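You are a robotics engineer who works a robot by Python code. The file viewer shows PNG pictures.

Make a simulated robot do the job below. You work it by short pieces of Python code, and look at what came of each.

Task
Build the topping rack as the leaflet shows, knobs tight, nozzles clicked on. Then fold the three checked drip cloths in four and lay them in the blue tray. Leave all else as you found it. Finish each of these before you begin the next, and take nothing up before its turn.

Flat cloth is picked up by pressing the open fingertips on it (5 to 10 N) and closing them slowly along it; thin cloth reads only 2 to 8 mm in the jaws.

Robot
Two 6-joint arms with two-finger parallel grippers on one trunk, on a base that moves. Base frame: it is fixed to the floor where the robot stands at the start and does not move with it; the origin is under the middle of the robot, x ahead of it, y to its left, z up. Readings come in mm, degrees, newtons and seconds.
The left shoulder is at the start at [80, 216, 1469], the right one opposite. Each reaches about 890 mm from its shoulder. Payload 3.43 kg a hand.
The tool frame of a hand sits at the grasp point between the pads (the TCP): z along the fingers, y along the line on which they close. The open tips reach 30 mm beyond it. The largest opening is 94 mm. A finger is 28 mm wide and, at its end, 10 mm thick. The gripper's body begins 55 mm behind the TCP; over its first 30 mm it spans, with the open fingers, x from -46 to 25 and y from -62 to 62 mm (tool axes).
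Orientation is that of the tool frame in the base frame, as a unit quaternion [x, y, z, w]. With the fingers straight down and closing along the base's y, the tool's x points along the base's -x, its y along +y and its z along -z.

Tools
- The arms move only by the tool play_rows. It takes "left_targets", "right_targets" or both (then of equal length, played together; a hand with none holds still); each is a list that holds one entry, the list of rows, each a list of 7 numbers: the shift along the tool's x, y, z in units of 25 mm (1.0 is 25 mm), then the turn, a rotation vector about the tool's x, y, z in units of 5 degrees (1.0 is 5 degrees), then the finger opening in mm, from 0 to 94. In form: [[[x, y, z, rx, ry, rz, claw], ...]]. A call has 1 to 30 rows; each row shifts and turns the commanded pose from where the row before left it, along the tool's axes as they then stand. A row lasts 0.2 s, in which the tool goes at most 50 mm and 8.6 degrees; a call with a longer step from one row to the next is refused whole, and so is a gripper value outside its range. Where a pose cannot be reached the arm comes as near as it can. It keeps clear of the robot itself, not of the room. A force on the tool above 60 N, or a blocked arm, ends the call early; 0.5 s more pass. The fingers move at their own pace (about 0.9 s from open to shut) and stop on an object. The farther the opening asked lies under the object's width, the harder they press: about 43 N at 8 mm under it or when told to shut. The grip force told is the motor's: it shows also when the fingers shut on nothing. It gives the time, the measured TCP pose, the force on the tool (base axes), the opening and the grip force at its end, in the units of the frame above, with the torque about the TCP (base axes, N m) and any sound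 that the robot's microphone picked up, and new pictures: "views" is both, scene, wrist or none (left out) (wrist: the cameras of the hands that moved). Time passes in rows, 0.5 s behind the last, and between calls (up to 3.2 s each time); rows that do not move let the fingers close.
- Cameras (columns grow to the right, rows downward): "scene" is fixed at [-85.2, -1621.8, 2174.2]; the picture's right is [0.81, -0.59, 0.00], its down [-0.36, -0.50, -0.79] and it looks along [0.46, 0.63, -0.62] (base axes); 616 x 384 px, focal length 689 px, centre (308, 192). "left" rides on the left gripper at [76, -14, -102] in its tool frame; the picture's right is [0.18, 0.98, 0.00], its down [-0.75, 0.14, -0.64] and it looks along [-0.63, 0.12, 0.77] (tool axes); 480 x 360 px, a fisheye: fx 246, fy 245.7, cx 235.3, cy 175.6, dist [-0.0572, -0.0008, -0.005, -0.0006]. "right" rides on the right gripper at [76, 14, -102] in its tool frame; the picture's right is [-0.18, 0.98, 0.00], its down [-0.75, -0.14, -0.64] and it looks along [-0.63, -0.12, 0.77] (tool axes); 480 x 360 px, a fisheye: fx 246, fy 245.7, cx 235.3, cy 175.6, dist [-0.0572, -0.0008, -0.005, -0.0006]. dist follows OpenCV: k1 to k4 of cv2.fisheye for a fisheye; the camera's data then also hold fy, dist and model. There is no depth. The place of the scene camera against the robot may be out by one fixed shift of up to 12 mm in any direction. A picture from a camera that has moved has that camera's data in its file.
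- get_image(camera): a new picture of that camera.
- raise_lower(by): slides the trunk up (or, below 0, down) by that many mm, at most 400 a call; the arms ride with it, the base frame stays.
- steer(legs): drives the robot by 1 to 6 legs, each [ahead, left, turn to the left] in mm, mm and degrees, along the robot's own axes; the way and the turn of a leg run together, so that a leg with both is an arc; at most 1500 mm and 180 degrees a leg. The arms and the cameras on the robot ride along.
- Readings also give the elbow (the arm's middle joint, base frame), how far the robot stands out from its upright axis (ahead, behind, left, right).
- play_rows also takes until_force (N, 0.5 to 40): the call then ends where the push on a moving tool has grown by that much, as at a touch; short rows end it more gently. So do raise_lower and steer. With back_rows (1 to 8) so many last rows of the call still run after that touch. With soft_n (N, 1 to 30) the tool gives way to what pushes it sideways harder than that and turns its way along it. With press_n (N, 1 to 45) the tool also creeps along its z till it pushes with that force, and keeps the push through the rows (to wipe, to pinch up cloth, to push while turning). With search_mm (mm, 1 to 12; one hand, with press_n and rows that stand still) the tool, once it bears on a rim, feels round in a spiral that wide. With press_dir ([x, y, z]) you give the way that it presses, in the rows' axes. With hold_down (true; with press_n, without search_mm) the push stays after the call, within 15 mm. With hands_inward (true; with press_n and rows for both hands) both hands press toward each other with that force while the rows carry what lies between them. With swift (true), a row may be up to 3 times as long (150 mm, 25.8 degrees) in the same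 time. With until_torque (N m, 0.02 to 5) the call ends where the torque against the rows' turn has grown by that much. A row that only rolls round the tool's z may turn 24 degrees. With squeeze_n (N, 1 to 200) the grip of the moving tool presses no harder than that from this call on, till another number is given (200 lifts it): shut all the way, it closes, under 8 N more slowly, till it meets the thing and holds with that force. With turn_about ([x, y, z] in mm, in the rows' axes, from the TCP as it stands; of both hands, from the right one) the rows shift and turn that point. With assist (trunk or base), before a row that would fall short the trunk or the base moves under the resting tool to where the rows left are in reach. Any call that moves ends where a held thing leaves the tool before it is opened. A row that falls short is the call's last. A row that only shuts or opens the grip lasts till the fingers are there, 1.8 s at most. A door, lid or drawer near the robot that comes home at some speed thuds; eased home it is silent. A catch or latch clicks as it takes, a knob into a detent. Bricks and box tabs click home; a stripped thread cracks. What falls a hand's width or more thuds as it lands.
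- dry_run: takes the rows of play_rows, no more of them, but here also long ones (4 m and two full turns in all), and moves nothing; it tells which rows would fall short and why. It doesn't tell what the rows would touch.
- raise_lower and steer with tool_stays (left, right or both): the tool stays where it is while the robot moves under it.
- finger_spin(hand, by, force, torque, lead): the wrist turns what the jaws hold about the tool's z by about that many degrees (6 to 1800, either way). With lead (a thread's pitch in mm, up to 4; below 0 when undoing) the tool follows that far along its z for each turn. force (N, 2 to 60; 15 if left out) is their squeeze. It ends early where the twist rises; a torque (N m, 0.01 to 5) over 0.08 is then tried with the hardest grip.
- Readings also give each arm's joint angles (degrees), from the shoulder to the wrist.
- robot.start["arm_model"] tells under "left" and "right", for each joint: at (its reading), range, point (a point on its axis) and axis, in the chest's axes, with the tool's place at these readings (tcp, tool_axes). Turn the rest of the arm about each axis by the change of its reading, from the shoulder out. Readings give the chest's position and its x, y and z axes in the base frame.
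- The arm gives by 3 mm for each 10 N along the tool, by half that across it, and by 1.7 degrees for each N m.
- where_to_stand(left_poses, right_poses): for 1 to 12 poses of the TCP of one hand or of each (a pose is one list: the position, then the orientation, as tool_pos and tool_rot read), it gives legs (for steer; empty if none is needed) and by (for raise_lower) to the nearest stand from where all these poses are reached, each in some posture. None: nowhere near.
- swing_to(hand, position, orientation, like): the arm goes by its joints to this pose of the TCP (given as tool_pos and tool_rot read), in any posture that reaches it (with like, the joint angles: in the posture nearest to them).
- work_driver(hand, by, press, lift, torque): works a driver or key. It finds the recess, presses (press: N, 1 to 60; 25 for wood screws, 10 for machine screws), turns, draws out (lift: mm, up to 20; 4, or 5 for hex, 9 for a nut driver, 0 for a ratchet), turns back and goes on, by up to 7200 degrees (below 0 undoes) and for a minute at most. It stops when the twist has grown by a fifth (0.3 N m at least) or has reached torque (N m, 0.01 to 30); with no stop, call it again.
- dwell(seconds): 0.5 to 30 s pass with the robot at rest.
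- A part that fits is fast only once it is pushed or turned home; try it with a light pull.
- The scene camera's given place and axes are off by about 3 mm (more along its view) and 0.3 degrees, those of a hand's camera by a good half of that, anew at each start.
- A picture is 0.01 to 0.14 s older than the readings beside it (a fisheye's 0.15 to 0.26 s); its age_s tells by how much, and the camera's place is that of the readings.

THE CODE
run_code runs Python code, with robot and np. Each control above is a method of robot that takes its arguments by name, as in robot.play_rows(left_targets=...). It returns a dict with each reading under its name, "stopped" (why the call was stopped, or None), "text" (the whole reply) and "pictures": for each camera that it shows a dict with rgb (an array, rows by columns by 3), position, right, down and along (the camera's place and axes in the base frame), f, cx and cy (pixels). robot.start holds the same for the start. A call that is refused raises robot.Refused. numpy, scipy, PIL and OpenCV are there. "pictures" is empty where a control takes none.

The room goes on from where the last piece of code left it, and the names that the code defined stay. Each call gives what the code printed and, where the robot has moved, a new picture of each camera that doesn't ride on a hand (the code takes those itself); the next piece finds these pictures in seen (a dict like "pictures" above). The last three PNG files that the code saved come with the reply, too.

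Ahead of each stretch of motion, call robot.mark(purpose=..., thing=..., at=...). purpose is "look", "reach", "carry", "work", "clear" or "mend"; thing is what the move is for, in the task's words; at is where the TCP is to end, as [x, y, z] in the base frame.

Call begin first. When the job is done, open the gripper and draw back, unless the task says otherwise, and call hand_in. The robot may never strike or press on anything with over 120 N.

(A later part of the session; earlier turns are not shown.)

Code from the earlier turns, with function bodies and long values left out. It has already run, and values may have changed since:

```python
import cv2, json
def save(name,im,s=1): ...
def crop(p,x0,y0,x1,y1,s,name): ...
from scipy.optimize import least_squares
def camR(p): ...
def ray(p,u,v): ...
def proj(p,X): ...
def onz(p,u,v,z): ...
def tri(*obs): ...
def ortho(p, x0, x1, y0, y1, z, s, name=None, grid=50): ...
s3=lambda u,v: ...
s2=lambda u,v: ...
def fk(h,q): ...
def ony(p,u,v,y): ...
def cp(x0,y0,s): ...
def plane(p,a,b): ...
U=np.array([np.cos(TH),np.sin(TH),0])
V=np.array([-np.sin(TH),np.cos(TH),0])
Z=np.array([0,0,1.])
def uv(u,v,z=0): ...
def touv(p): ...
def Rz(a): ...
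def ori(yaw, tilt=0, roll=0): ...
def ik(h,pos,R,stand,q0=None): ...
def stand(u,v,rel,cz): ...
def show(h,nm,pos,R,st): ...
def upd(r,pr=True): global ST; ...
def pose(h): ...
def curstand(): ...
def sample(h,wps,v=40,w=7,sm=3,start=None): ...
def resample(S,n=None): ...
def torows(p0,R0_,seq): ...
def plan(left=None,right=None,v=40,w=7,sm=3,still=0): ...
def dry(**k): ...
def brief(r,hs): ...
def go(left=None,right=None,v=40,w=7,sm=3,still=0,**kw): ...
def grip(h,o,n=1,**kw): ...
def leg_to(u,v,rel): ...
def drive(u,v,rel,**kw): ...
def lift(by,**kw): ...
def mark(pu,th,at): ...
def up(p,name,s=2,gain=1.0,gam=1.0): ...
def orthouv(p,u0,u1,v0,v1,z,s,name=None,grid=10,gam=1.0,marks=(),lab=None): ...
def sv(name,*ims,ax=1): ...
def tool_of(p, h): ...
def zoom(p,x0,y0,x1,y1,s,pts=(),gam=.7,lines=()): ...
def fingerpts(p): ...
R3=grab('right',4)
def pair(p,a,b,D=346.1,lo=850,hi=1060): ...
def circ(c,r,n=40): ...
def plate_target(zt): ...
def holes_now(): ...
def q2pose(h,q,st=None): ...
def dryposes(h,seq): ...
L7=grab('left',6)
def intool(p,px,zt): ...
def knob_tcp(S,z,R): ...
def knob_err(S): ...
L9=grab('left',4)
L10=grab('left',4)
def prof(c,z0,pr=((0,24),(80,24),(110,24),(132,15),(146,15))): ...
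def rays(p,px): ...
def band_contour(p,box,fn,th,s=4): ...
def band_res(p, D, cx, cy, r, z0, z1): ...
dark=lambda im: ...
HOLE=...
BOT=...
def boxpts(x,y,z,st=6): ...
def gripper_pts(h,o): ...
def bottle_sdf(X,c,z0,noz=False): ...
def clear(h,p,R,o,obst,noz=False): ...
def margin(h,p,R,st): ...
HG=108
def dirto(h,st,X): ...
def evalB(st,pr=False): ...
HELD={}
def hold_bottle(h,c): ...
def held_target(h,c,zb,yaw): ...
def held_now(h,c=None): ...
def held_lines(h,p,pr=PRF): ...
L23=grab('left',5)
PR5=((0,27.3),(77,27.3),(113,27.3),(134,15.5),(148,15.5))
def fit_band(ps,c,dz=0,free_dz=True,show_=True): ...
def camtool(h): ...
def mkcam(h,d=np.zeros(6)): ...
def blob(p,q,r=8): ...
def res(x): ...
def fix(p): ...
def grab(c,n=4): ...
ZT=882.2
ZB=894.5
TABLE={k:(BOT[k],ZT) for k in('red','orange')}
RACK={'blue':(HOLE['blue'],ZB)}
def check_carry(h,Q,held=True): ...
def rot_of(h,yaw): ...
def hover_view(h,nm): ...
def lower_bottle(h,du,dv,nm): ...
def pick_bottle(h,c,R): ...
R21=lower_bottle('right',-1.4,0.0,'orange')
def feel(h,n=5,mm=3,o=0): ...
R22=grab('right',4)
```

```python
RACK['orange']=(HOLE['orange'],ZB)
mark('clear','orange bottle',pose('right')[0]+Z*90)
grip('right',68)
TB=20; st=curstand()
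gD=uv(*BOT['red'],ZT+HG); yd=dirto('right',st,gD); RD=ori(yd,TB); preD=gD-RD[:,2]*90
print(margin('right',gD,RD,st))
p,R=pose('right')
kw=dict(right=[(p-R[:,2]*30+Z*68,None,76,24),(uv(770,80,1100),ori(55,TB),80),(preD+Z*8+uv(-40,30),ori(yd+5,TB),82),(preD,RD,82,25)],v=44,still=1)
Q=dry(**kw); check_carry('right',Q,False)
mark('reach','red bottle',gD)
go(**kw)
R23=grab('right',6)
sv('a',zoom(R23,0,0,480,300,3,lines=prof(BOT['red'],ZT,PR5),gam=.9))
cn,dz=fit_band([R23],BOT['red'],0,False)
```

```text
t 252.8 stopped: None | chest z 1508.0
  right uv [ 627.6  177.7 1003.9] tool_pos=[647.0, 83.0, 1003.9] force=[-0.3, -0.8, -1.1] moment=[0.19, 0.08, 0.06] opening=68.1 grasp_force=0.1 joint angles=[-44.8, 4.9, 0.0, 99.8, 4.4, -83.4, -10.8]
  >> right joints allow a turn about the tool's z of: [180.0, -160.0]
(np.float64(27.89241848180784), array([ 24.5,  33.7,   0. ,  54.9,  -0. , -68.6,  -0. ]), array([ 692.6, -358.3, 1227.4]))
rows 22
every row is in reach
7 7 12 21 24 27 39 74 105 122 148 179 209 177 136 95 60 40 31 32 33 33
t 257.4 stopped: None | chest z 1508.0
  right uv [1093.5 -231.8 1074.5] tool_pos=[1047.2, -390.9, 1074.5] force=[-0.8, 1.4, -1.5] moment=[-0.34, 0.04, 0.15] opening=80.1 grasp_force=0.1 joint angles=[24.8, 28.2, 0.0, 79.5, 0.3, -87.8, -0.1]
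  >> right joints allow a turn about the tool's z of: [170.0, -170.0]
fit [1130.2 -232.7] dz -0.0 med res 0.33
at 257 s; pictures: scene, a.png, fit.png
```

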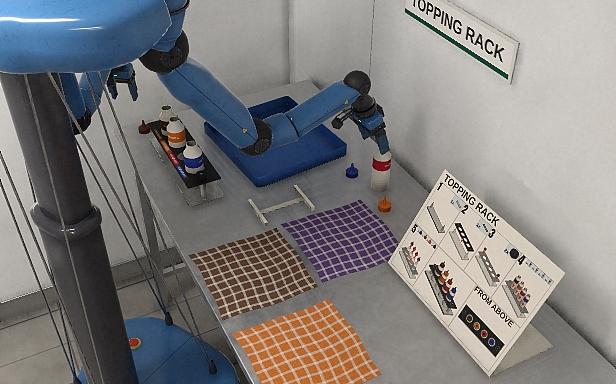

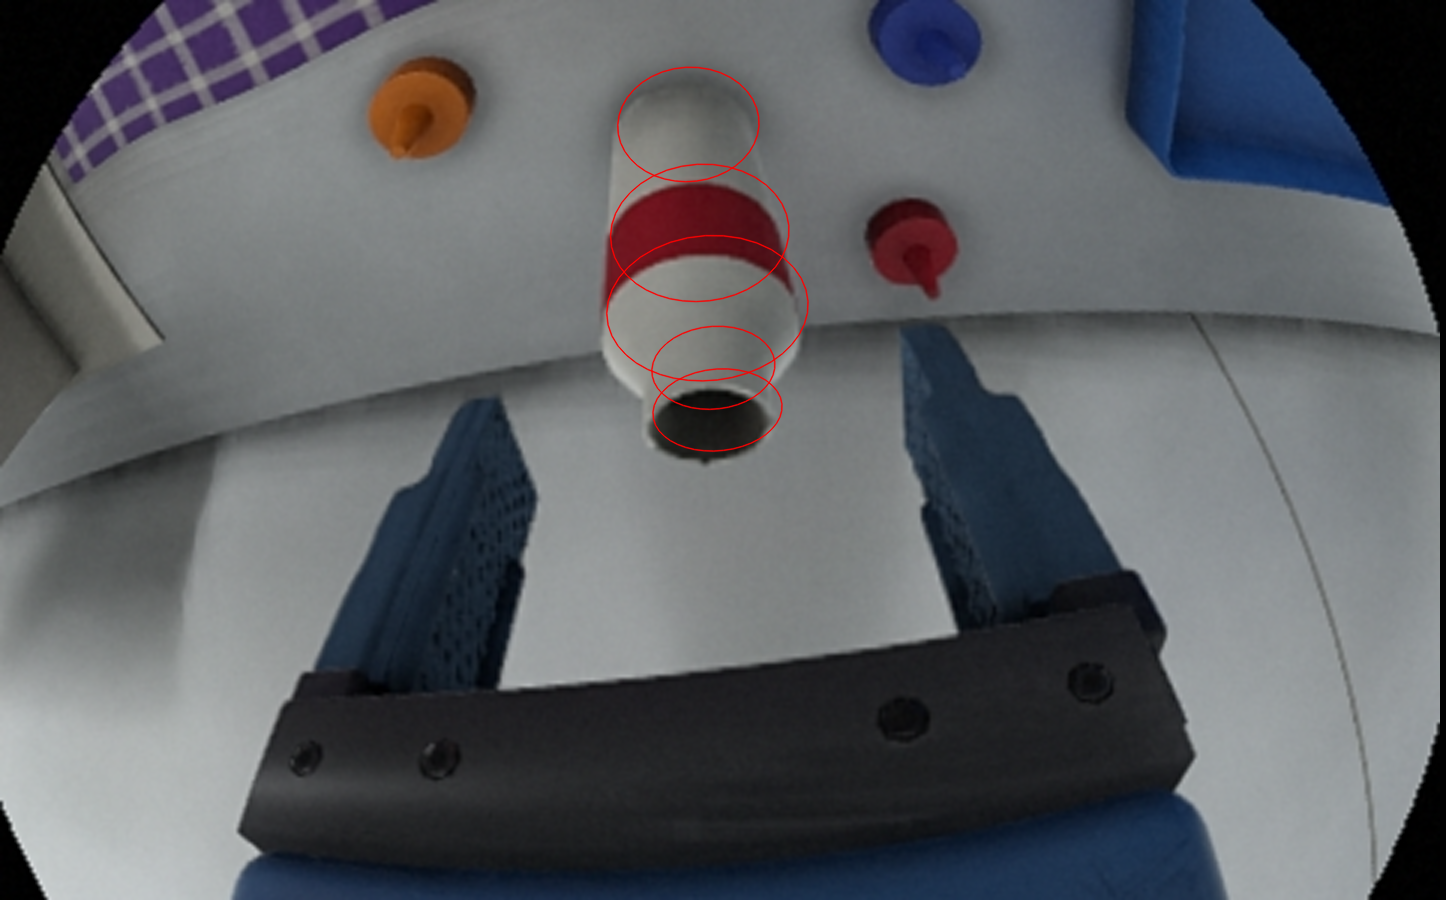

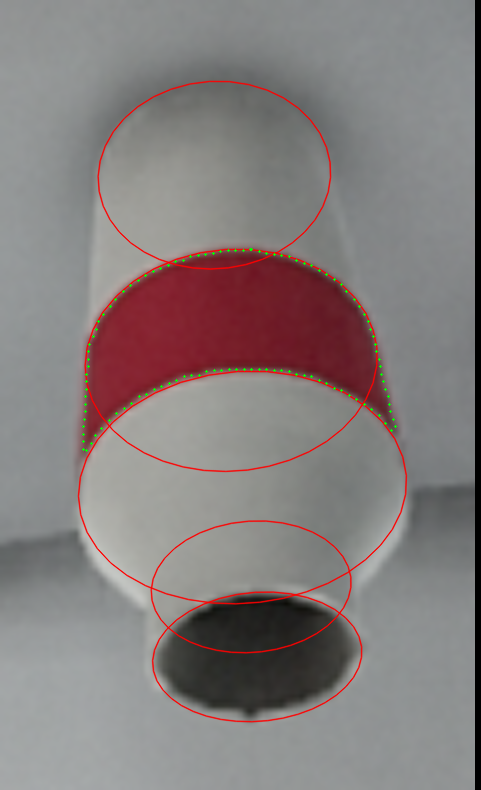

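```python
HG=114
R24=pick_bottle('right',cn,RD)
del TABLE['red']
HOLE['red']=np.array([628.3,101.2])
hp,RP=held_target('right',HOLE['red'],963,88-8.5)
p,R=pose('right')
kw=dict(right=[(p+Z*70-U*10,None,0,25),(uv(900,-60,1082),rot_of('right',40),0),(hp+Z*14+uv(110,-8),rot_of('right',80),0),(hp+Z*12+uv(35,0),RP,0,30),(hp,RP,0,15)],v=42,sm=4,still=2)
Q=dry(**kw); check_carry('right',Q)
print(dryposes('right',[(p,R) for p,R,o in Q['right'][::3]]+[(hp,RP),(hp-Z*70,RP)]),clear('right',hp-Z*68,RP,68,RACK.values()))
```

```text
t 259.1 stopped: None | chest z 1508.0
  right uv [1130.7 -233.1  996.6] tool_pos=[1083.8, -397.7, 996.6] force=[0.2, -0.3, -0.6] moment=[0.0, -0.16, 0.04] opening=65.7 grasp_force=0.2 joint angles=[25.1, 35.0, 0.0, 54.0, 0.1, -69.2, -0.5]
  >> right joints allow a turn about the tool's z of: [170.0, -170.0]
t 260.5 stopped: None | chest z 1508.0
  right uv [1130.4 -232.3  996.3] tool_pos=[1083.7, -396.8, 996.3] force=[0.5, -0.2, 0.7] moment=[0.02, -0.01, 0.2] opening=54.1 grasp_force=12.0 joint angles=[24.9, 34.8, 0.0, 54.1, -0.2, -68.9, -0.3]
  >> right joints allow a turn about the tool's z of: [170.0, -170.0]
fit [1130.7 -233. ] dz 0.0 med res 0.43
rows 26
every row is in reach
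406/509/z887 407/507/z899 408/505/z918 403/493/z937 389/471/z949 366/439/z956 335/400/z958 305/360/z960 276/322/z963 248/283/z965 224/246/z967 193/210/z969 165/177/z970 140/147/z972 117/119/z973 96/95/z975 81/75/z976 69/58/z976 50/42/z975 42/31/z973 41/24/z970 42/22/z966 43/21/z964 44/21/z963 44/21/z963 44/21/z963
every row is in reach 21.226567667010954
at 261 s; pictures: scene, fit.png
```

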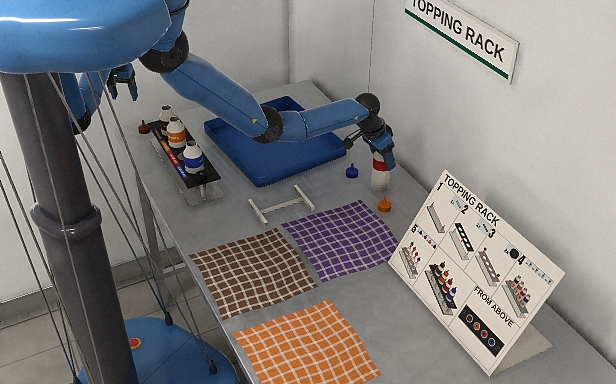

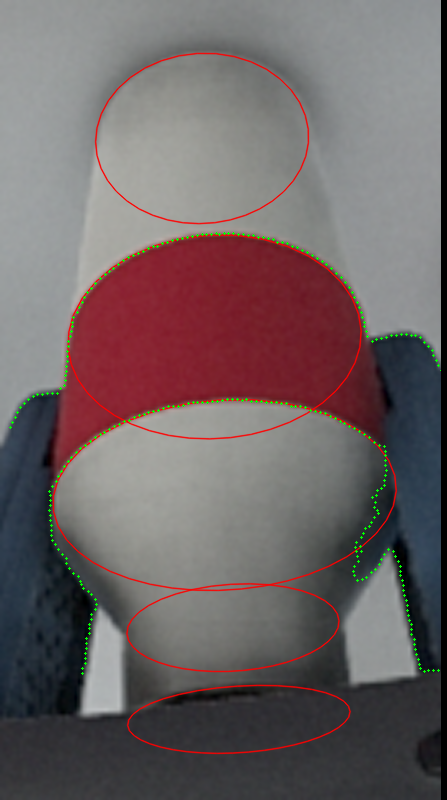

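```python
mark('carry','red bottle',hp-Z*68)
go(**kw)
R25=hover_view('right','red')
```

```text
t 265.8 stopped: None | chest z 1508.0
  right uv [ 627.8  101.  1078.6] tool_pos=[635.8, 7.1, 1078.6] force=[-0.4, -0.3, 0.5] moment=[0.01, 0.13, 0.19] opening=54.0 grasp_force=12.6 joint angles=[-40.4, -2.0, 0.0, 122.0, 6.5, -100.8, -17.5]
  >> right joints allow a turn about the tool's z of: [190.0, -150.0]
bottom [628.4 101.3 964.5] lean deg u,v [0.08, -0.07] ('err', [0.06, 0.14])
at 266 s; pictures: scene, a.png, b.png
```

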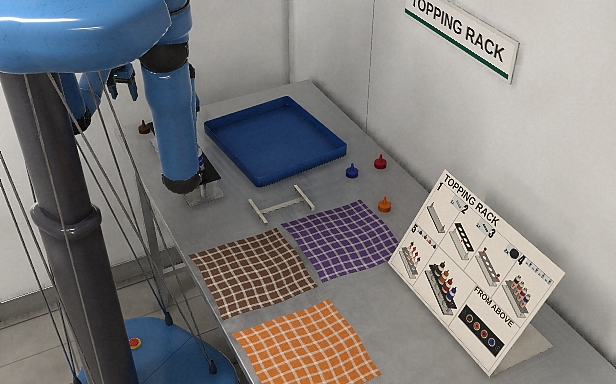

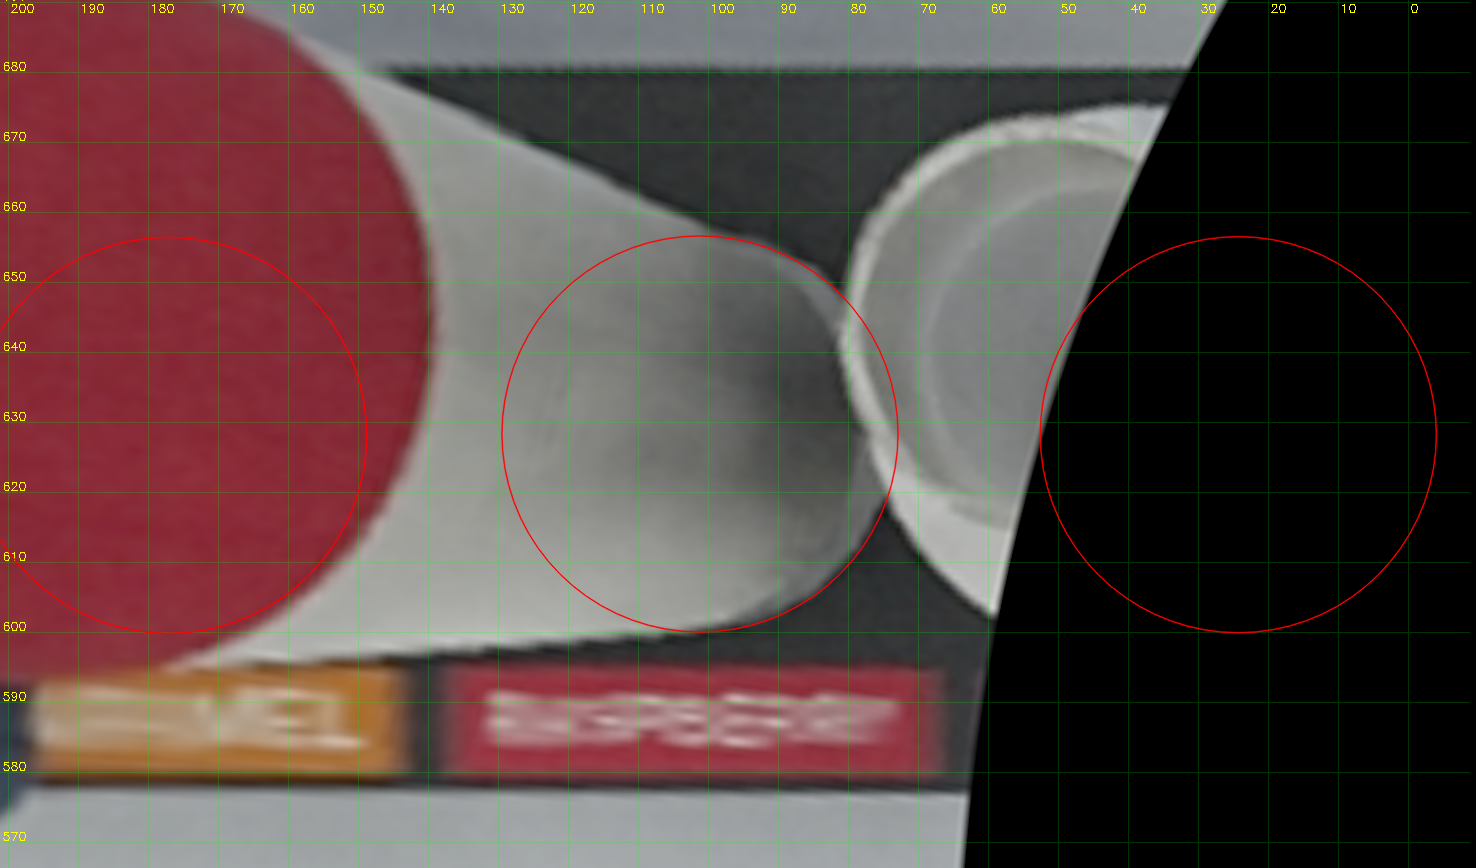

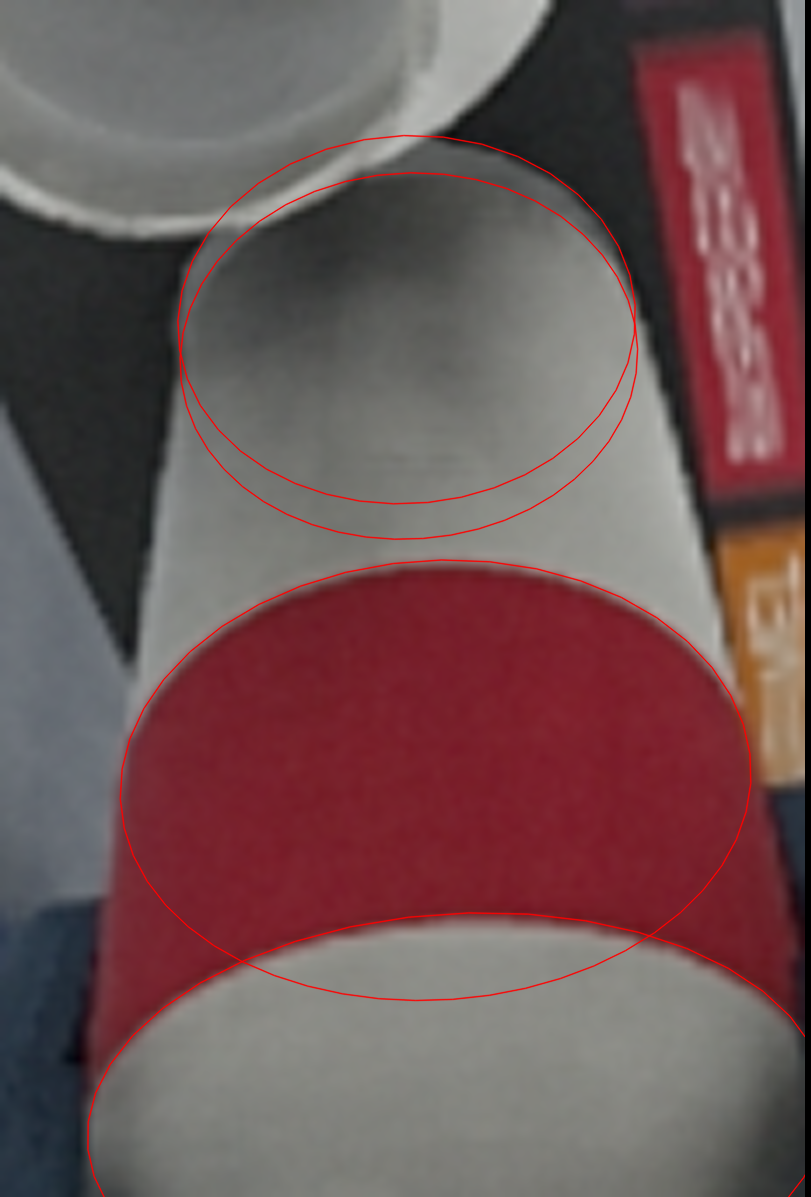

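```python
R26=lower_bottle('right',0.7,0.1,'red')
if held_now('right')[2]>945:
    feel('right'); held_now('right',HOLE['red']); R26=grab('right',4)
    sv('a',zoom(R26,90,0,400,220,4,lines=held_lines('right',R26,((0,27.3),(77,27.3),(113,27.3)))))
```

```text
t 269.9 stopped: stopped in row 17 (right hand): the force on the tool changed by as much as was asked; the commanded pose now lies on the row's line, as far along as the tool got | chest z 1507.9
  right uv [ 629.3  101.9 1009.8] tool_pos=[637.5, 7.8, 1009.8] force=[-0.1, -1.6, -0.2] moment=[0.25, 0.0, 0.14] opening=53.9 grasp_force=12.8 joint angles=[-40.2, -5.3, 0.0, 112.5, 6.5, -87.8, -19.1]
  >> right joints allow a turn about the tool's z of: [190.0, -150.0] | stopped in row 17 (right hand): the force on the tool changed by as much as was asked; the commanded pose now lies on the row's line, as far along as the tool got
bottom [630.1 102.8 895.7] lean deg u,v [0.01, -0.33] ('err', [1.79, 1.6])
bottom [630.1 102.8 895.7] lean deg u,v [0.01, -0.33]
at 270 s; pictures: scene, a.png
```

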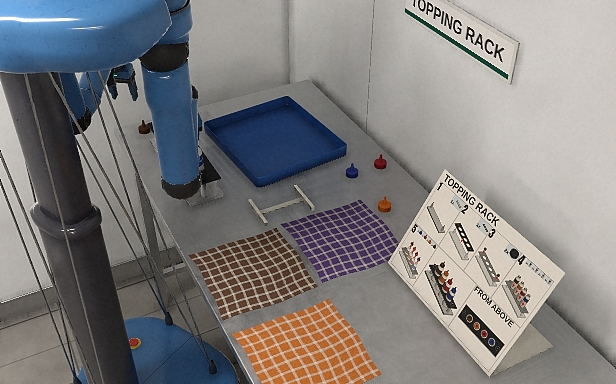

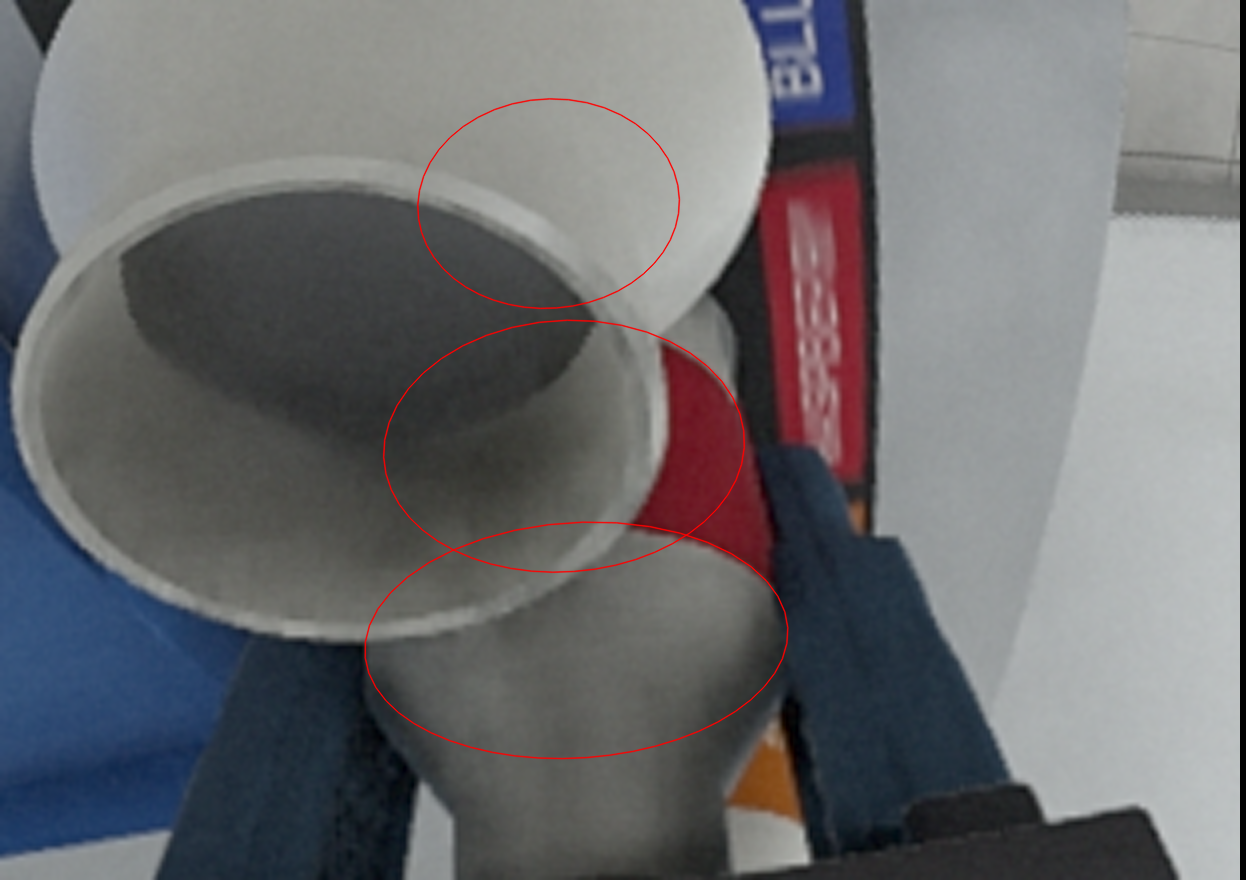

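```python
RACK['red']=(HOLE['red']+[.6,.6],ZB)
def mask_contour(p,c,zc,rad=34,s=4):
    q=proj(p,np.concatenate([circ(uv(*c,z),rad) for z in (zc,zc+20)]+[circ(uv(*c,zc+45),10)])); x0,y0=np.maximum(q.min(0).astype(int),0); x1,y1=q.max(0).astype(int)+1
    return x0,y0,x1,y1
def nozlines(c,z0,r=19,hc=15,ht=39): return [circ(uv(*c,z0),r),circ(uv(*c,z0+hc),r),circ(uv(*c,z0+hc),6.5),circ(uv(*c,z0+ht),2.5)]
X,e=tri((L9,*s3(309,243)),(L10,*s3(1108,291)),(L7,*s3(1037,347))); print('brown tip',touv(X),e)
NOZ={'brown':touv(X)[:2]}; zt=X[2]
for k,q in dict(orange=(398,153),red=(933,293),blue=(958,71)).items(): NOZ[k]=touv(onz(R23,*s3(*q),zt))[:2]
print(NOZ)
ims=[]
for p,k in ((L7,'brown'),(L9,'brown'),(L10,'brown'),(L23,'brown')): ims.append(zoom(p,*mask_contour(p,NOZ[k],ZT,26),6,lines=nozlines(NOZ[k],ZT)))
sv('a',*ims)
ims=[]
for p,k in ((R23,'orange'),(R23,'red'),(R23,'blue'),(R3,'orange')): ims.append(zoom(p,*mask_contour(p,NOZ[k],ZT,26),8,lines=nozlines(NOZ[k],ZT)))
sv('b',*ims)
sv('c',orthouv(R26,600,660,-5,55,1042.5,12,gam=.9,marks=[(*HOLE['blue'],16)]))
```

```text
brown tip [579.2 408.6 923.4] [[0.9, -0.2], [0.3, -0.2], [0.2, 0.3]]
{'brown': array([579.2, 408.6]), 'orange': array([1087.5, -326.3]), 'red': array([1190.8, -139.3]), 'blue': array([1086. , -138.4])}
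at 270 s; pictures: a.png, b.png, c.png
```

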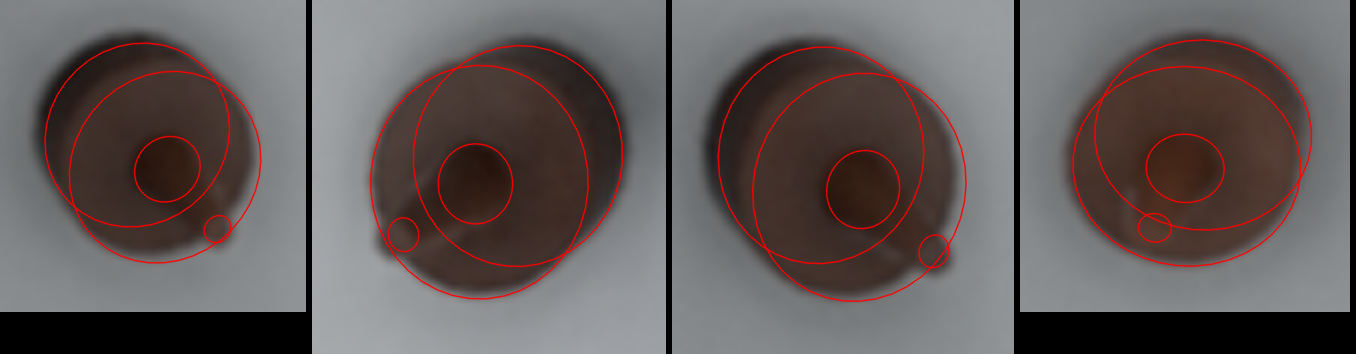

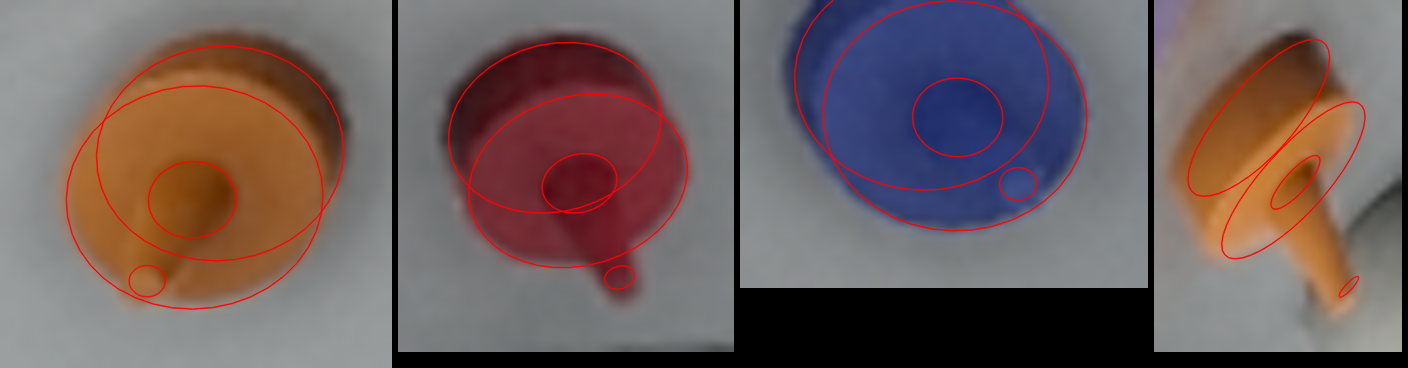

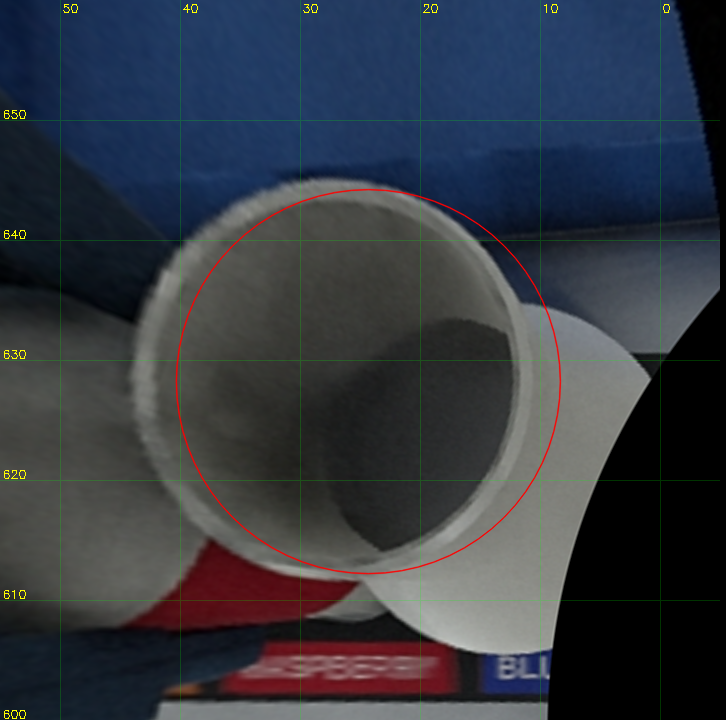

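```python
NOZ={'brown':np.array([578.8,407.6]),'orange':np.array([1086.0,-326.3]),'red':np.array([1189.5,-139.8]),'blue':np.array([1085.,-139.])}
def noz_grasp(c,yaw,tilt,x0=3,gap=1.5):
    th=np.radians(tilt); f=Rz(yaw)@np.array([1.,0,0])
    return uv(*c,ZT+gap+14*np.sin(th)+30*np.cos(th))-f*(30*np.sin(th)-x0*np.cos(th)),ori(yaw,tilt)
st=curstand()
for nm,h,tl in (('brown','left',18),('orange','right',20),('blue','right',20)):
    g,R=noz_grasp(NOZ[nm],dirto(h,st,uv(*NOZ[nm])),tl); m=margin(h,g,R,st); print(nm,round(m[0],1),m[1])
    for dy in (-15,0,15):
        hp=uv(*HOLE[nm],1095); m=margin(h,hp,ori(dirto(h,st,hp)+dy,tl),st); print('  place',dy,round(m[0],1),m[1])
gN,RN=noz_grasp(NOZ['brown'],dirto('left',st,uv(*NOZ['brown'])),18)
gO,RO=noz_grasp(NOZ['orange'],dirto('right',st,uv(*NOZ['orange'])),20)
mark('clear','red bottle',pose('right')[0]+Z*90)
grip('right',68)
p,R=pose('right')
kw=dict(right=[(p-R[:,2]*25+Z*66,None,76,24),(uv(760,20,1100),ori(55,20),76),(gO-RO[:,2]*110,ori(-5,20),62),(gO-RO[:,2]*50,RO,58,25)],left=[(gN-RN[:,2]*50,RN,58)],v=44,still=2)
Q=dry(**kw); check_carry('right',Q,False); check_carry('left',Q,False)
mark('reach','brown nozzle',gN)
go(**kw)
L24=grab('left',6); R27=grab('right',6)
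sv('a',zoom(L24,*mask_contour(L24,NOZ['brown'],ZT,30),8,lines=nozlines(NOZ['brown'],ZT,ht=41.5)),zoom(R27,*mask_contour(R27,NOZ['orange'],ZT,30),8,lines=nozlines(NOZ['orange'],ZT,ht=41.5)))
```

```text
brown 41.2 [ 18.9  -4.1   0.   94.9  -0.  -72.8  -0. ]
  place -15 7.4 [  -2.    -5.     0.   128.8    5.8 -106.6  -15.8]
  place 0 8.2 [  -5.3   -5.4    0.   129.2   -0.  -105.8   -0. ]
  place 15 7.4 [  -8.5   -5.     0.   128.8   -5.8 -106.6   15.7]
orange 25.4 [ 34.   27.3   0.   52.4  -0.  -59.6  -0. ]
  place -15 5.6 [ -49.4    9.9    0.   110.8   -6.1 -101.5   15.5]
  place 0 8.2 [ -46.8    9.4    0.   111.4    0.  -100.8    0. ]
  place 15 10.9 [ -44.1    9.8    0.   110.8    6.1 -101.5  -15.4]
blue 21.6 [ 15.7  29.5   0.   48.6  -0.  -58.1   0. ]
  place -15 8.8 [ -43.6  -12.2    0.   135.2   -6.7 -103.9   16.6]
  place 0 8.4 [ -39.4  -12.8    0.   135.6    0.  -102.8    0. ]
  place 15 8.8 [ -35.1  -12.3    0.   135.2    6.7 -103.9  -16.5]
t 270.9 stopped: None | chest z 1508.0
  right uv [ 628.7  100.9 1010.3] tool_pos=[636.7, 6.9, 1010.3] force=[-0.5, -1.5, -0.1] moment=[0.15, 0.03, 0.15] opening=67.9 grasp_force=0.1 joint angles=[-40.1, -5.3, 0.0, 112.6, 6.5, -87.9, -19.1]
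  >> right joints allow a turn about the tool's z of: [190.0, -150.0]
rows 24
every row is in reach
7 8 16 22 24 27 42 65 90 121 154 190 227 261 296 323 353 381 396 397 397 397 397 397
121 118 115 111 108 104 101 98 94 90 86 82 79 75 72 68 65 62 59 56 55 54 54 54
t 275.7 stopped: None | chest z 1508.0
  left uv [564.5 391.8 964.4] tool_pos=[616.2, 304.1, 964.4] force=[-2.8, 0.0, -0.4] moment=[0.16, -0.48, -0.06] opening=59.6 grasp_force=0.1 joint angles=[18.7, -6.5, 0.0, 105.9, -0.2, -81.3, 0.0]
  right uv [1061.3 -324.5  964. ] tool_pos=[1001.7, -477.8, 964.0] force=[-0.3, 0.5, -2.1] moment=[-0.22, -0.28, 0.22] opening=57.9 grasp_force=0.1 joint angles=[34.1, 21.9, 0.0, 69.7, 0.1, -71.6, 0.0]
  >> left joints allow a turn about the tool's z of: [170.0, -170.0] | right joints allow a turn about the tool's z of: [170.0, -170.0]
at 276 s; pictures: scene, a.png
```

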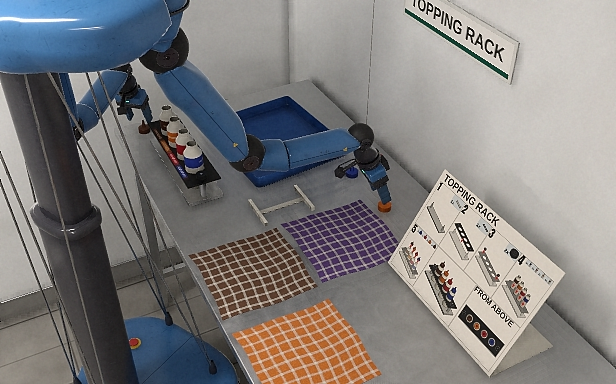

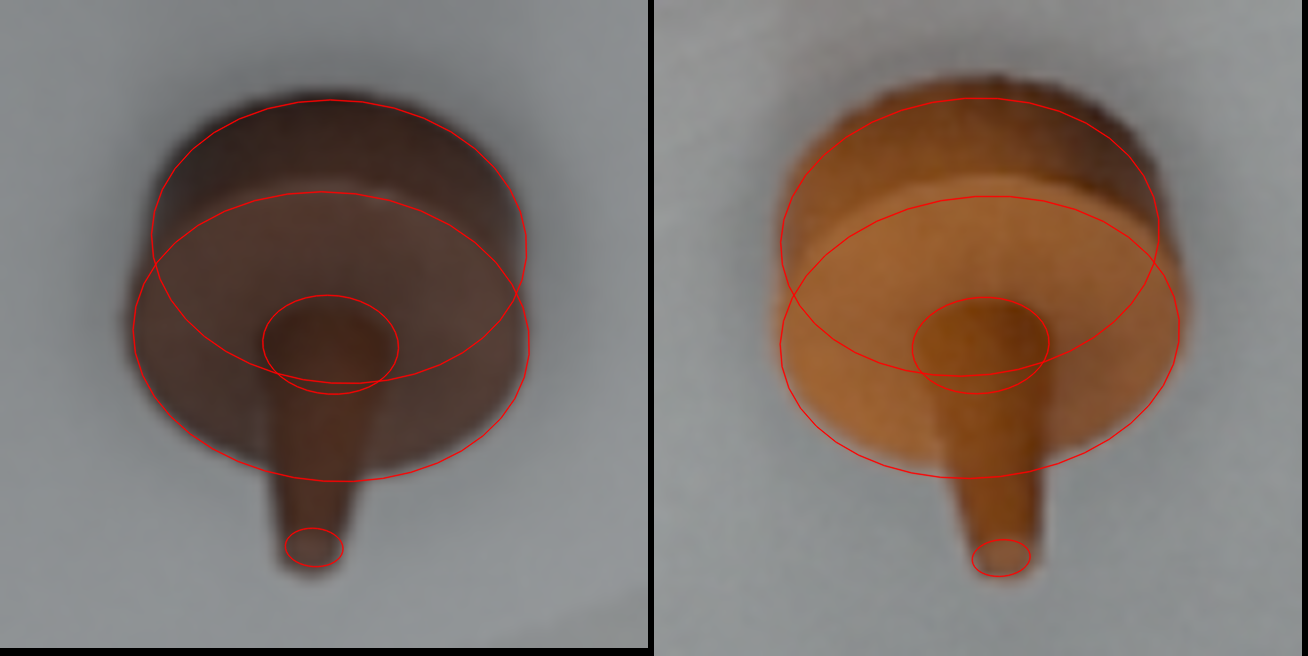

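```python
def rev_res(p,D,base,axis,H,Rr):
    o=np.asarray(p['position'])-base; t=(H[None,:]-o@axis)/(D@axis)[:,None]
    X=o+D[:,None,:]*t[...,None]-H[None,:,None]*axis; rho=np.linalg.norm(X,axis=2); d=rho-Rr; i=d.argmin(1); k=np.arange(len(D))
    n=X[k,i]/rho[k,i][:,None]; w=np.cross(D,np.cross(axis,n)); w/=np.linalg.norm(w,axis=1)[:,None]
    return d[k,i]*np.abs((w*n).sum(1))
def nozprof(r=19.3,hc=14.5,ht=43,r1=6.5,r2=3):
    return np.r_[np.linspace(0,hc,16),np.linspace(hc,ht,30)],np.r_[np.full(16,r),np.linspace(r1,r2,30)]
def noz_contour(p,base,axis,nm):
    L=[base+axis*h+c_ for h,r in((-4,25),(19,25),(49,9)) for c_ in circ([0,0,0],r)]; q=proj(p,np.array(L)); x0,y0=np.maximum(q.min(0).astype(int),0); x1,y1=q.max(0).astype(int)+1
    def ch(im):
        s_=im.sum(-1)+15
        if nm=='blue': return (im[...,2]-im[...,1]*1.0)/s_
        return (im[...,0]-im[...,2])/s_ if nm!='red' else (im[...,0]-im[...,1])/s_
    sub=p['flo'][y0:y1,x0:x1]; cq=proj(p,base+axis*12).astype(int); fg=np.median(p['flo'][cq[1]-8:cq[1]+9,cq[0]-12:cq[0]+13].reshape(-1,3),0)
    bg=np.median(np.r_[sub[0],sub[:,0],sub[:,-1]],0); k={'blue':0,'red':1,'orange':2,'brown':2}[nm]; th=(fg[k]+bg[k]*.85)/2
    fn=lambda im:((im[...,k]<th)&((ch(im)>ch(fg)*.25)|(im[...,k]<fg[k]*.9))).astype(float)
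    return band_contour(p,(x0,y0,x1,y1),fn,.5),(x0,y0,x1,y1)
def fit_noz(p,c,nm,free=False,name='fit'):
    q,box=noz_contour(p,uv(*c,ZT),Z,nm); D=rays(p,q)
    f=lambda x:rev_res(p,D,uv(x[0],x[1],ZT),Z,*(nozprof(*x[2:]) if free else nozprof(*NP)))
    s=least_squares(f,list(c)+([19.3,14.5,43] if free else []),loss='soft_l1',f_scale=.3,diff_step=None,x_scale=1.)
    print(nm,s.x.round(2).tolist(),'res %.2f'%np.median(np.abs(s.fun)))
    pr=s.x[2:] if free else NP
    im=zoom(p,*box,7,lines=nozlines(s.x[:2],ZT,*pr))
    for a,b in q: cv2.circle(im,(int((a-box[0]+.5)*7),int((b-box[1]+.5)*7)),1,(0,255,0),-1)
    return s.x[:2],im
c1_,i1=fit_noz(L24,NOZ['brown'],'brown',True); c2_,i2=fit_noz(R27,NOZ['orange'],'orange',True); sv('a',i1,i2)
```

```text
brown [578.67, 406.69, 18.67, 15.21, 42.03] res 0.16
orange [1083.59, -325.45, 19.11, 15.74, 43.06] res 0.12
at 276 s; pictures: a.png
```

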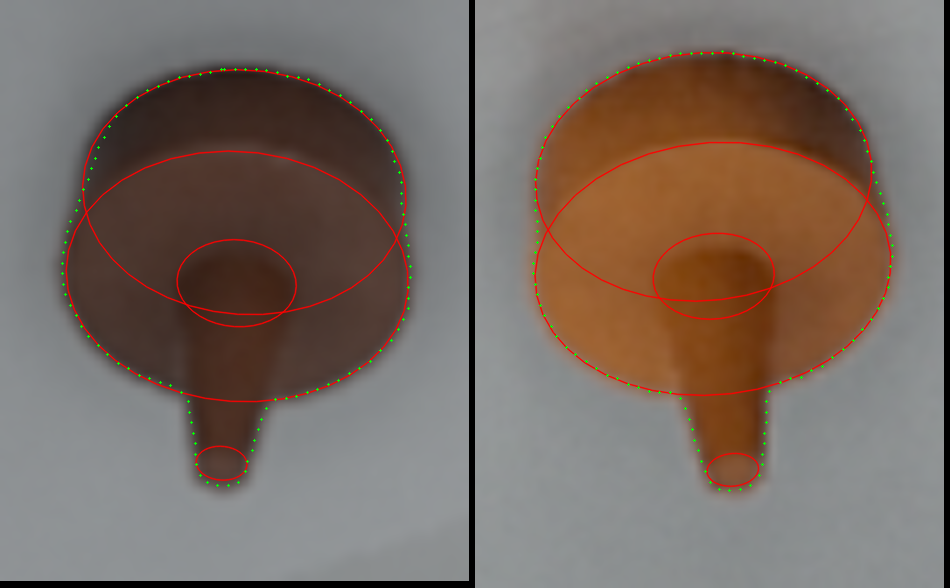

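```python
NP=(19.0,15.5,42.7)
NOZ['brown']=c1_; NOZ['orange']=c2_
def pick_noz(h,nm,yaw,tilt,x0=3):
    g,R=noz_grasp(NOZ[nm],yaw,tilt,x0)
    go(**{h:[(g+Z*12-R[:,2]*6,R,54,18),(g,R,50,8)]},sm=2)
    grip(h,0,n=2,squeeze_n=200)
    q=grab(h,5); t,R=pose(h)
    c,im=fit_noz(q,NOZ[nm],nm); sv('a',im,zoom(q,150,60,330,220,4))
    HELD[h]=(R.T@(uv(*c,ZT)-t),R.T@Z,R.copy()); print('in tool',HELD[h][0]); return q
L25=pick_noz('left','brown',dirto('left',curstand(),uv(*NOZ['brown'])),18)
```

```text
t 277.3 stopped: None | chest z 1508.0
  left uv [574.3 402.1 916.2] tool_pos=[627.4, 312.8, 916.2] force=[0.9, -0.5, 0.3] moment=[0.04, -0.13, 0.02] opening=50.6 grasp_force=0.0 joint angles=[19.0, -3.9, 0.0, 94.7, 0.6, -73.1, -0.4]
  >> left joints allow a turn about the tool's z of: [170.0, -170.0]
t 278.5 stopped: None | chest z 1508.0
  left uv [574.  401.7 916.3] tool_pos=[627.1, 312.4, 916.3] force=[-3.5, 0.3, 1.5] moment=[0.03, -0.61, -0.13] opening=38.3 grasp_force=43.1 joint angles=[19.0, -3.9, 0.0, 94.8, 0.5, -73.2, -0.3]
  >> left joints allow a turn about the tool's z of: [170.0, -170.0]
brown [578.56, 405.82] res 0.67
in tool [ 4.6 -0.2 34.3]
at 279 s; pictures: scene, a.png
```

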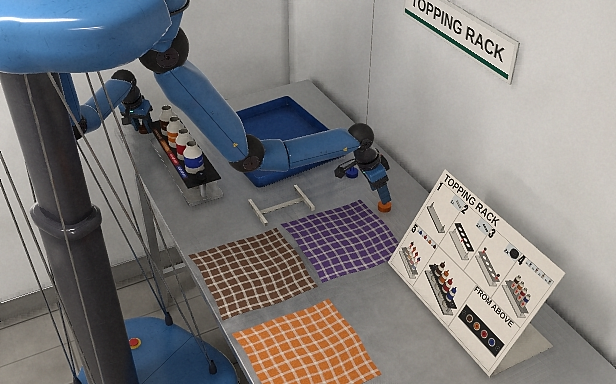

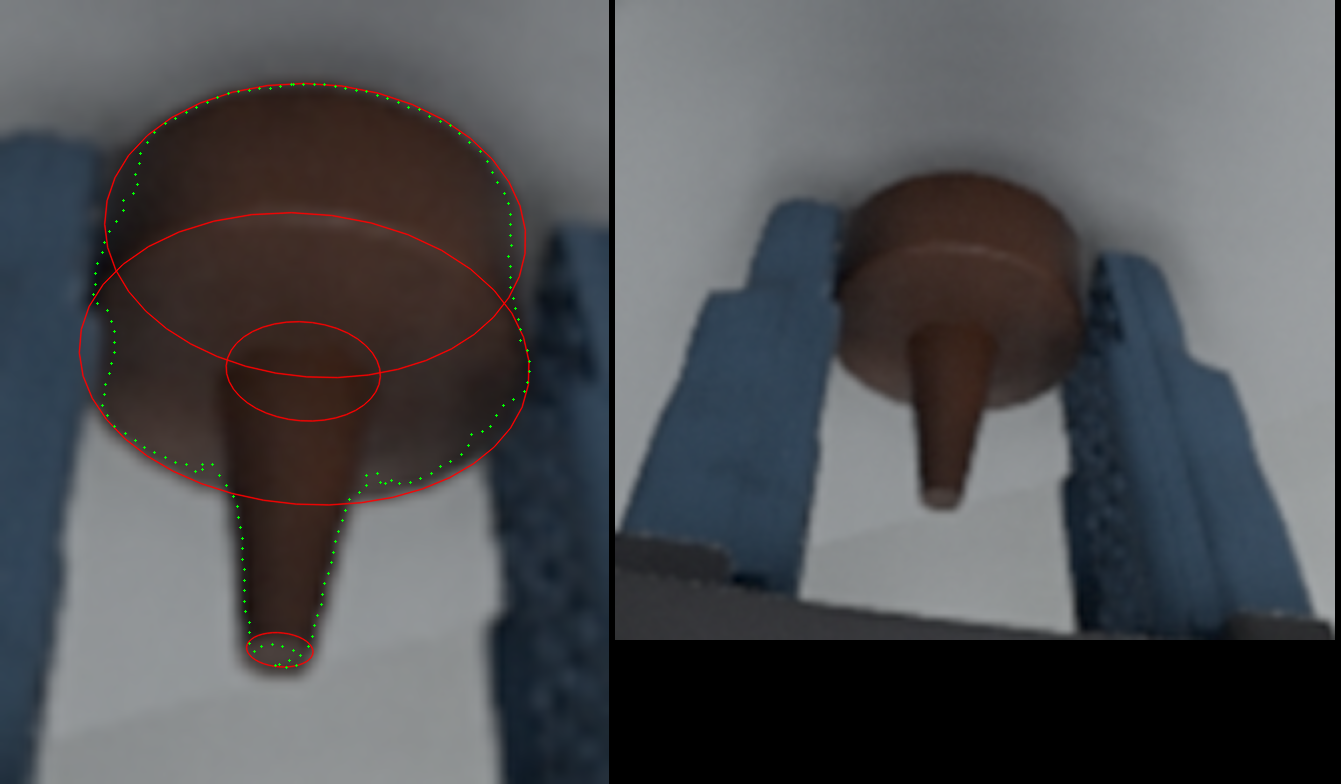

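```python
ZN=1043.5
NECK={'brown':np.array([628.0,253.0]),'orange':np.array([628.0,177.0]),'red':np.array([628.9,101.5]),'blue':np.array([628.4,25.0])}
hp,RP=held_target('left',NECK['brown'],ZN+16,dirto('left',curstand(),uv(*NECK['brown'])))
p,R=pose('left')
kw=dict(left=[(np.r_[p[:2],hp[2]+4],None,0,34),(hp+Z*4+uv(-6,25),RP,0,34),(hp,RP,0,14)],sm=3,still=2)
Q=dry(**kw); check_carry('left',Q)
print(dryposes('left',[(hp,RP),(hp-Z*45,RP)]))
mark('carry','brown nozzle',hp-Z*16)
go(**kw)
def neck_view(h,nm):
    b=held_now(h,NECK[nm]); p=grab(h,6); c=NECK[nm]
    L=held_lines(h,p,((0,19),(15.5,19),(42.7,3)))
    q=proj(p,np.concatenate(L+[circ(uv(*c,ZN-15),28)])); x0,y0=np.maximum(q.min(0).astype(int)-12,0); x1,y1=q.max(0).astype(int)+12
    sv('a',orthouv(p,c[0]-35,c[0]+35,c[1]-35,c[1]+35,ZN,11,gam=1.2,marks=[(*c,16)],grid=5,lab=10),zoom(p,x0,y0,x1,y1,6,lines=L+[circ(uv(*c,ZN),16)],gam=1))
    return p
L26=neck_view('left','brown')
```

```text
rows 16
every row is in reach
53/105/z891 54/105/z914 59/105/z945 70/105/z976 82/105/z1008 97/104/z1038 91/92/z1058 71/66/z1064 41/34/z1064 23/2/z1063 22/-25/z1063 21/-43/z1061 22/-52/z1060 23/-54/z1060 23/-54/z1060 23/-54/z1060
every row is in reach
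t 281.8 stopped: None | chest z 1508.0
  left uv [ 622.9  250.8 1092.5] tool_pos=[653.1, 156.0, 1092.5] force=[-1.5, -1.0, 0.1] moment=[0.13, -0.33, -0.01] opening=38.3 grasp_force=43.0 joint angles=[-5.0, -6.2, 0.0, 129.7, 0.0, -105.7, 0.4]
  >> left joints allow a turn about the tool's z of: [170.0, -170.0]
bottom [ 628.6  253.  1058.4] lean deg u,v [0.13, -0.27] ('err', [0.59, 0.02])
at 282 s; pictures: scene, a.png
```

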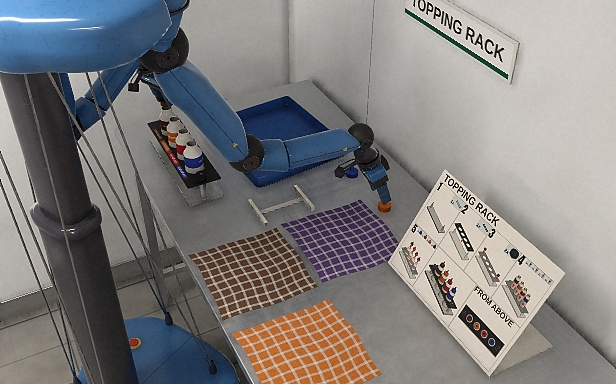

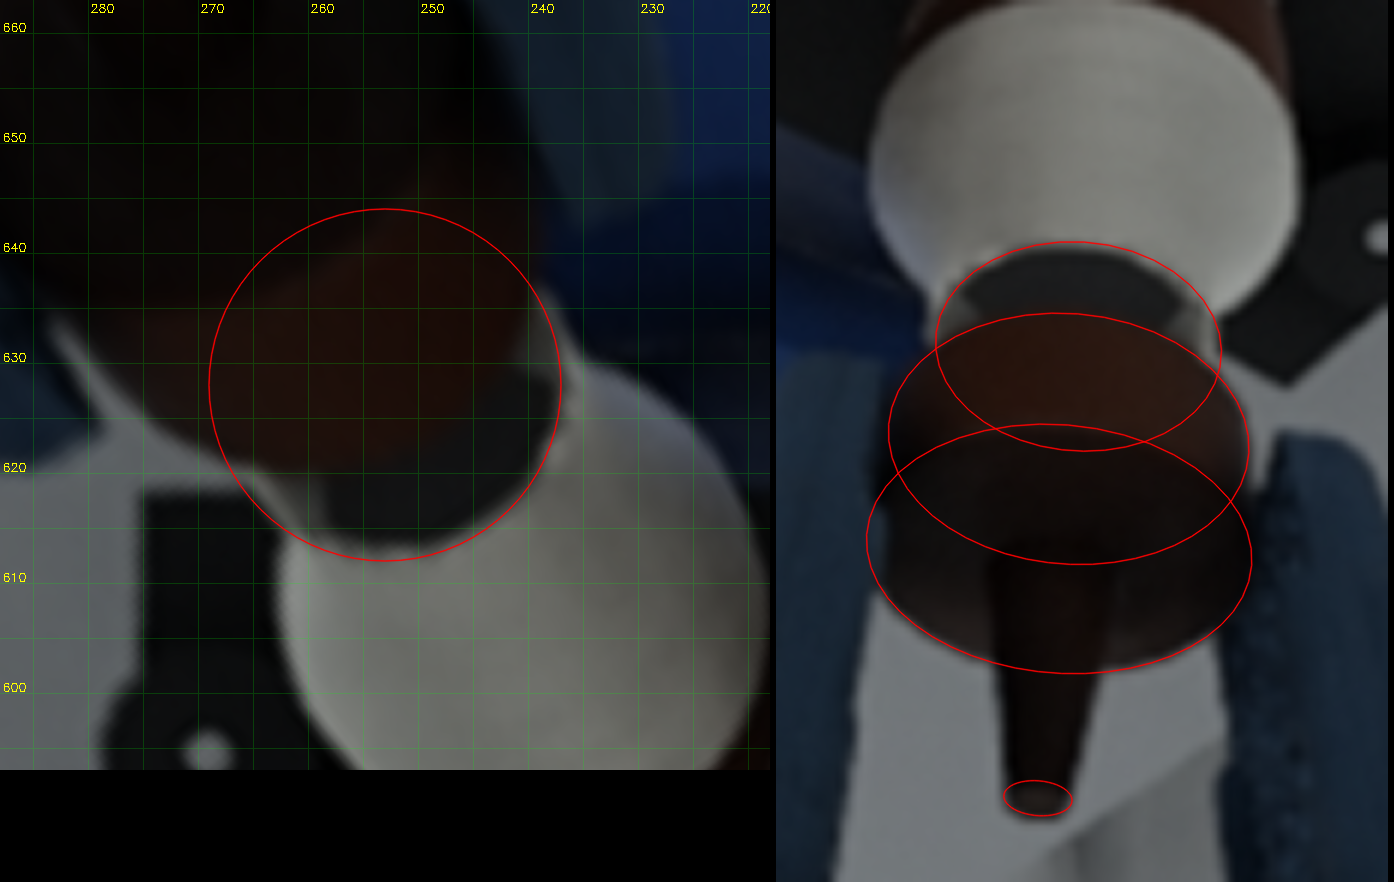

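```python
def lower_noz(h,du,dv,nm):
    p,R=pose(h); b=touv(p+R@HELD[h][0]); pn=p+U*du+V*dv; dzz=b[2]-ZN
    go(**{h:[(pn-Z*(dzz-6),None,0,4),(pn-Z*(dzz+16),None,0,3)]},sm=1,until_force=7)
    b=held_now(h,NECK[nm]); return noz_view(h)
def noz_view(h):
    q=grab(h,4); sv('a',zoom(q,160,30,320,210,5,lines=held_lines(h,q,((0,19),(15.5,19),(42.7,3))),gam=.7)); return q
L27=lower_noz('left',-0.9,-1.3,'brown')
```

```text
t 283.6 stopped: stopped in row 6 (left hand): the force on the tool changed by as much as was asked; the commanded pose now lies on the row's line, as far along as the tool got | chest z 1507.9
  left uv [ 622.3  248.6 1079.6] tool_pos=[652.2, 153.9, 1079.6] force=[-0.4, -1.1, 3.0] moment=[0.13, -0.05, 0.01] opening=38.2 grasp_force=43.1 joint angles=[-5.5, -7.4, 0.0, 128.3, -0.2, -103.1, 0.8]
  >> left joints allow a turn about the tool's z of: [170.0, -170.0] | stopped in row 6 (left hand): the force on the tool changed by as much as was asked; the commanded pose now lies on the row's line, as far along as the tool got
bottom [ 628.   250.9 1045.5] lean deg u,v [0.16, -0.38] ('err', [-0.01, -2.13])
at 284 s; pictures: scene, a.png
```

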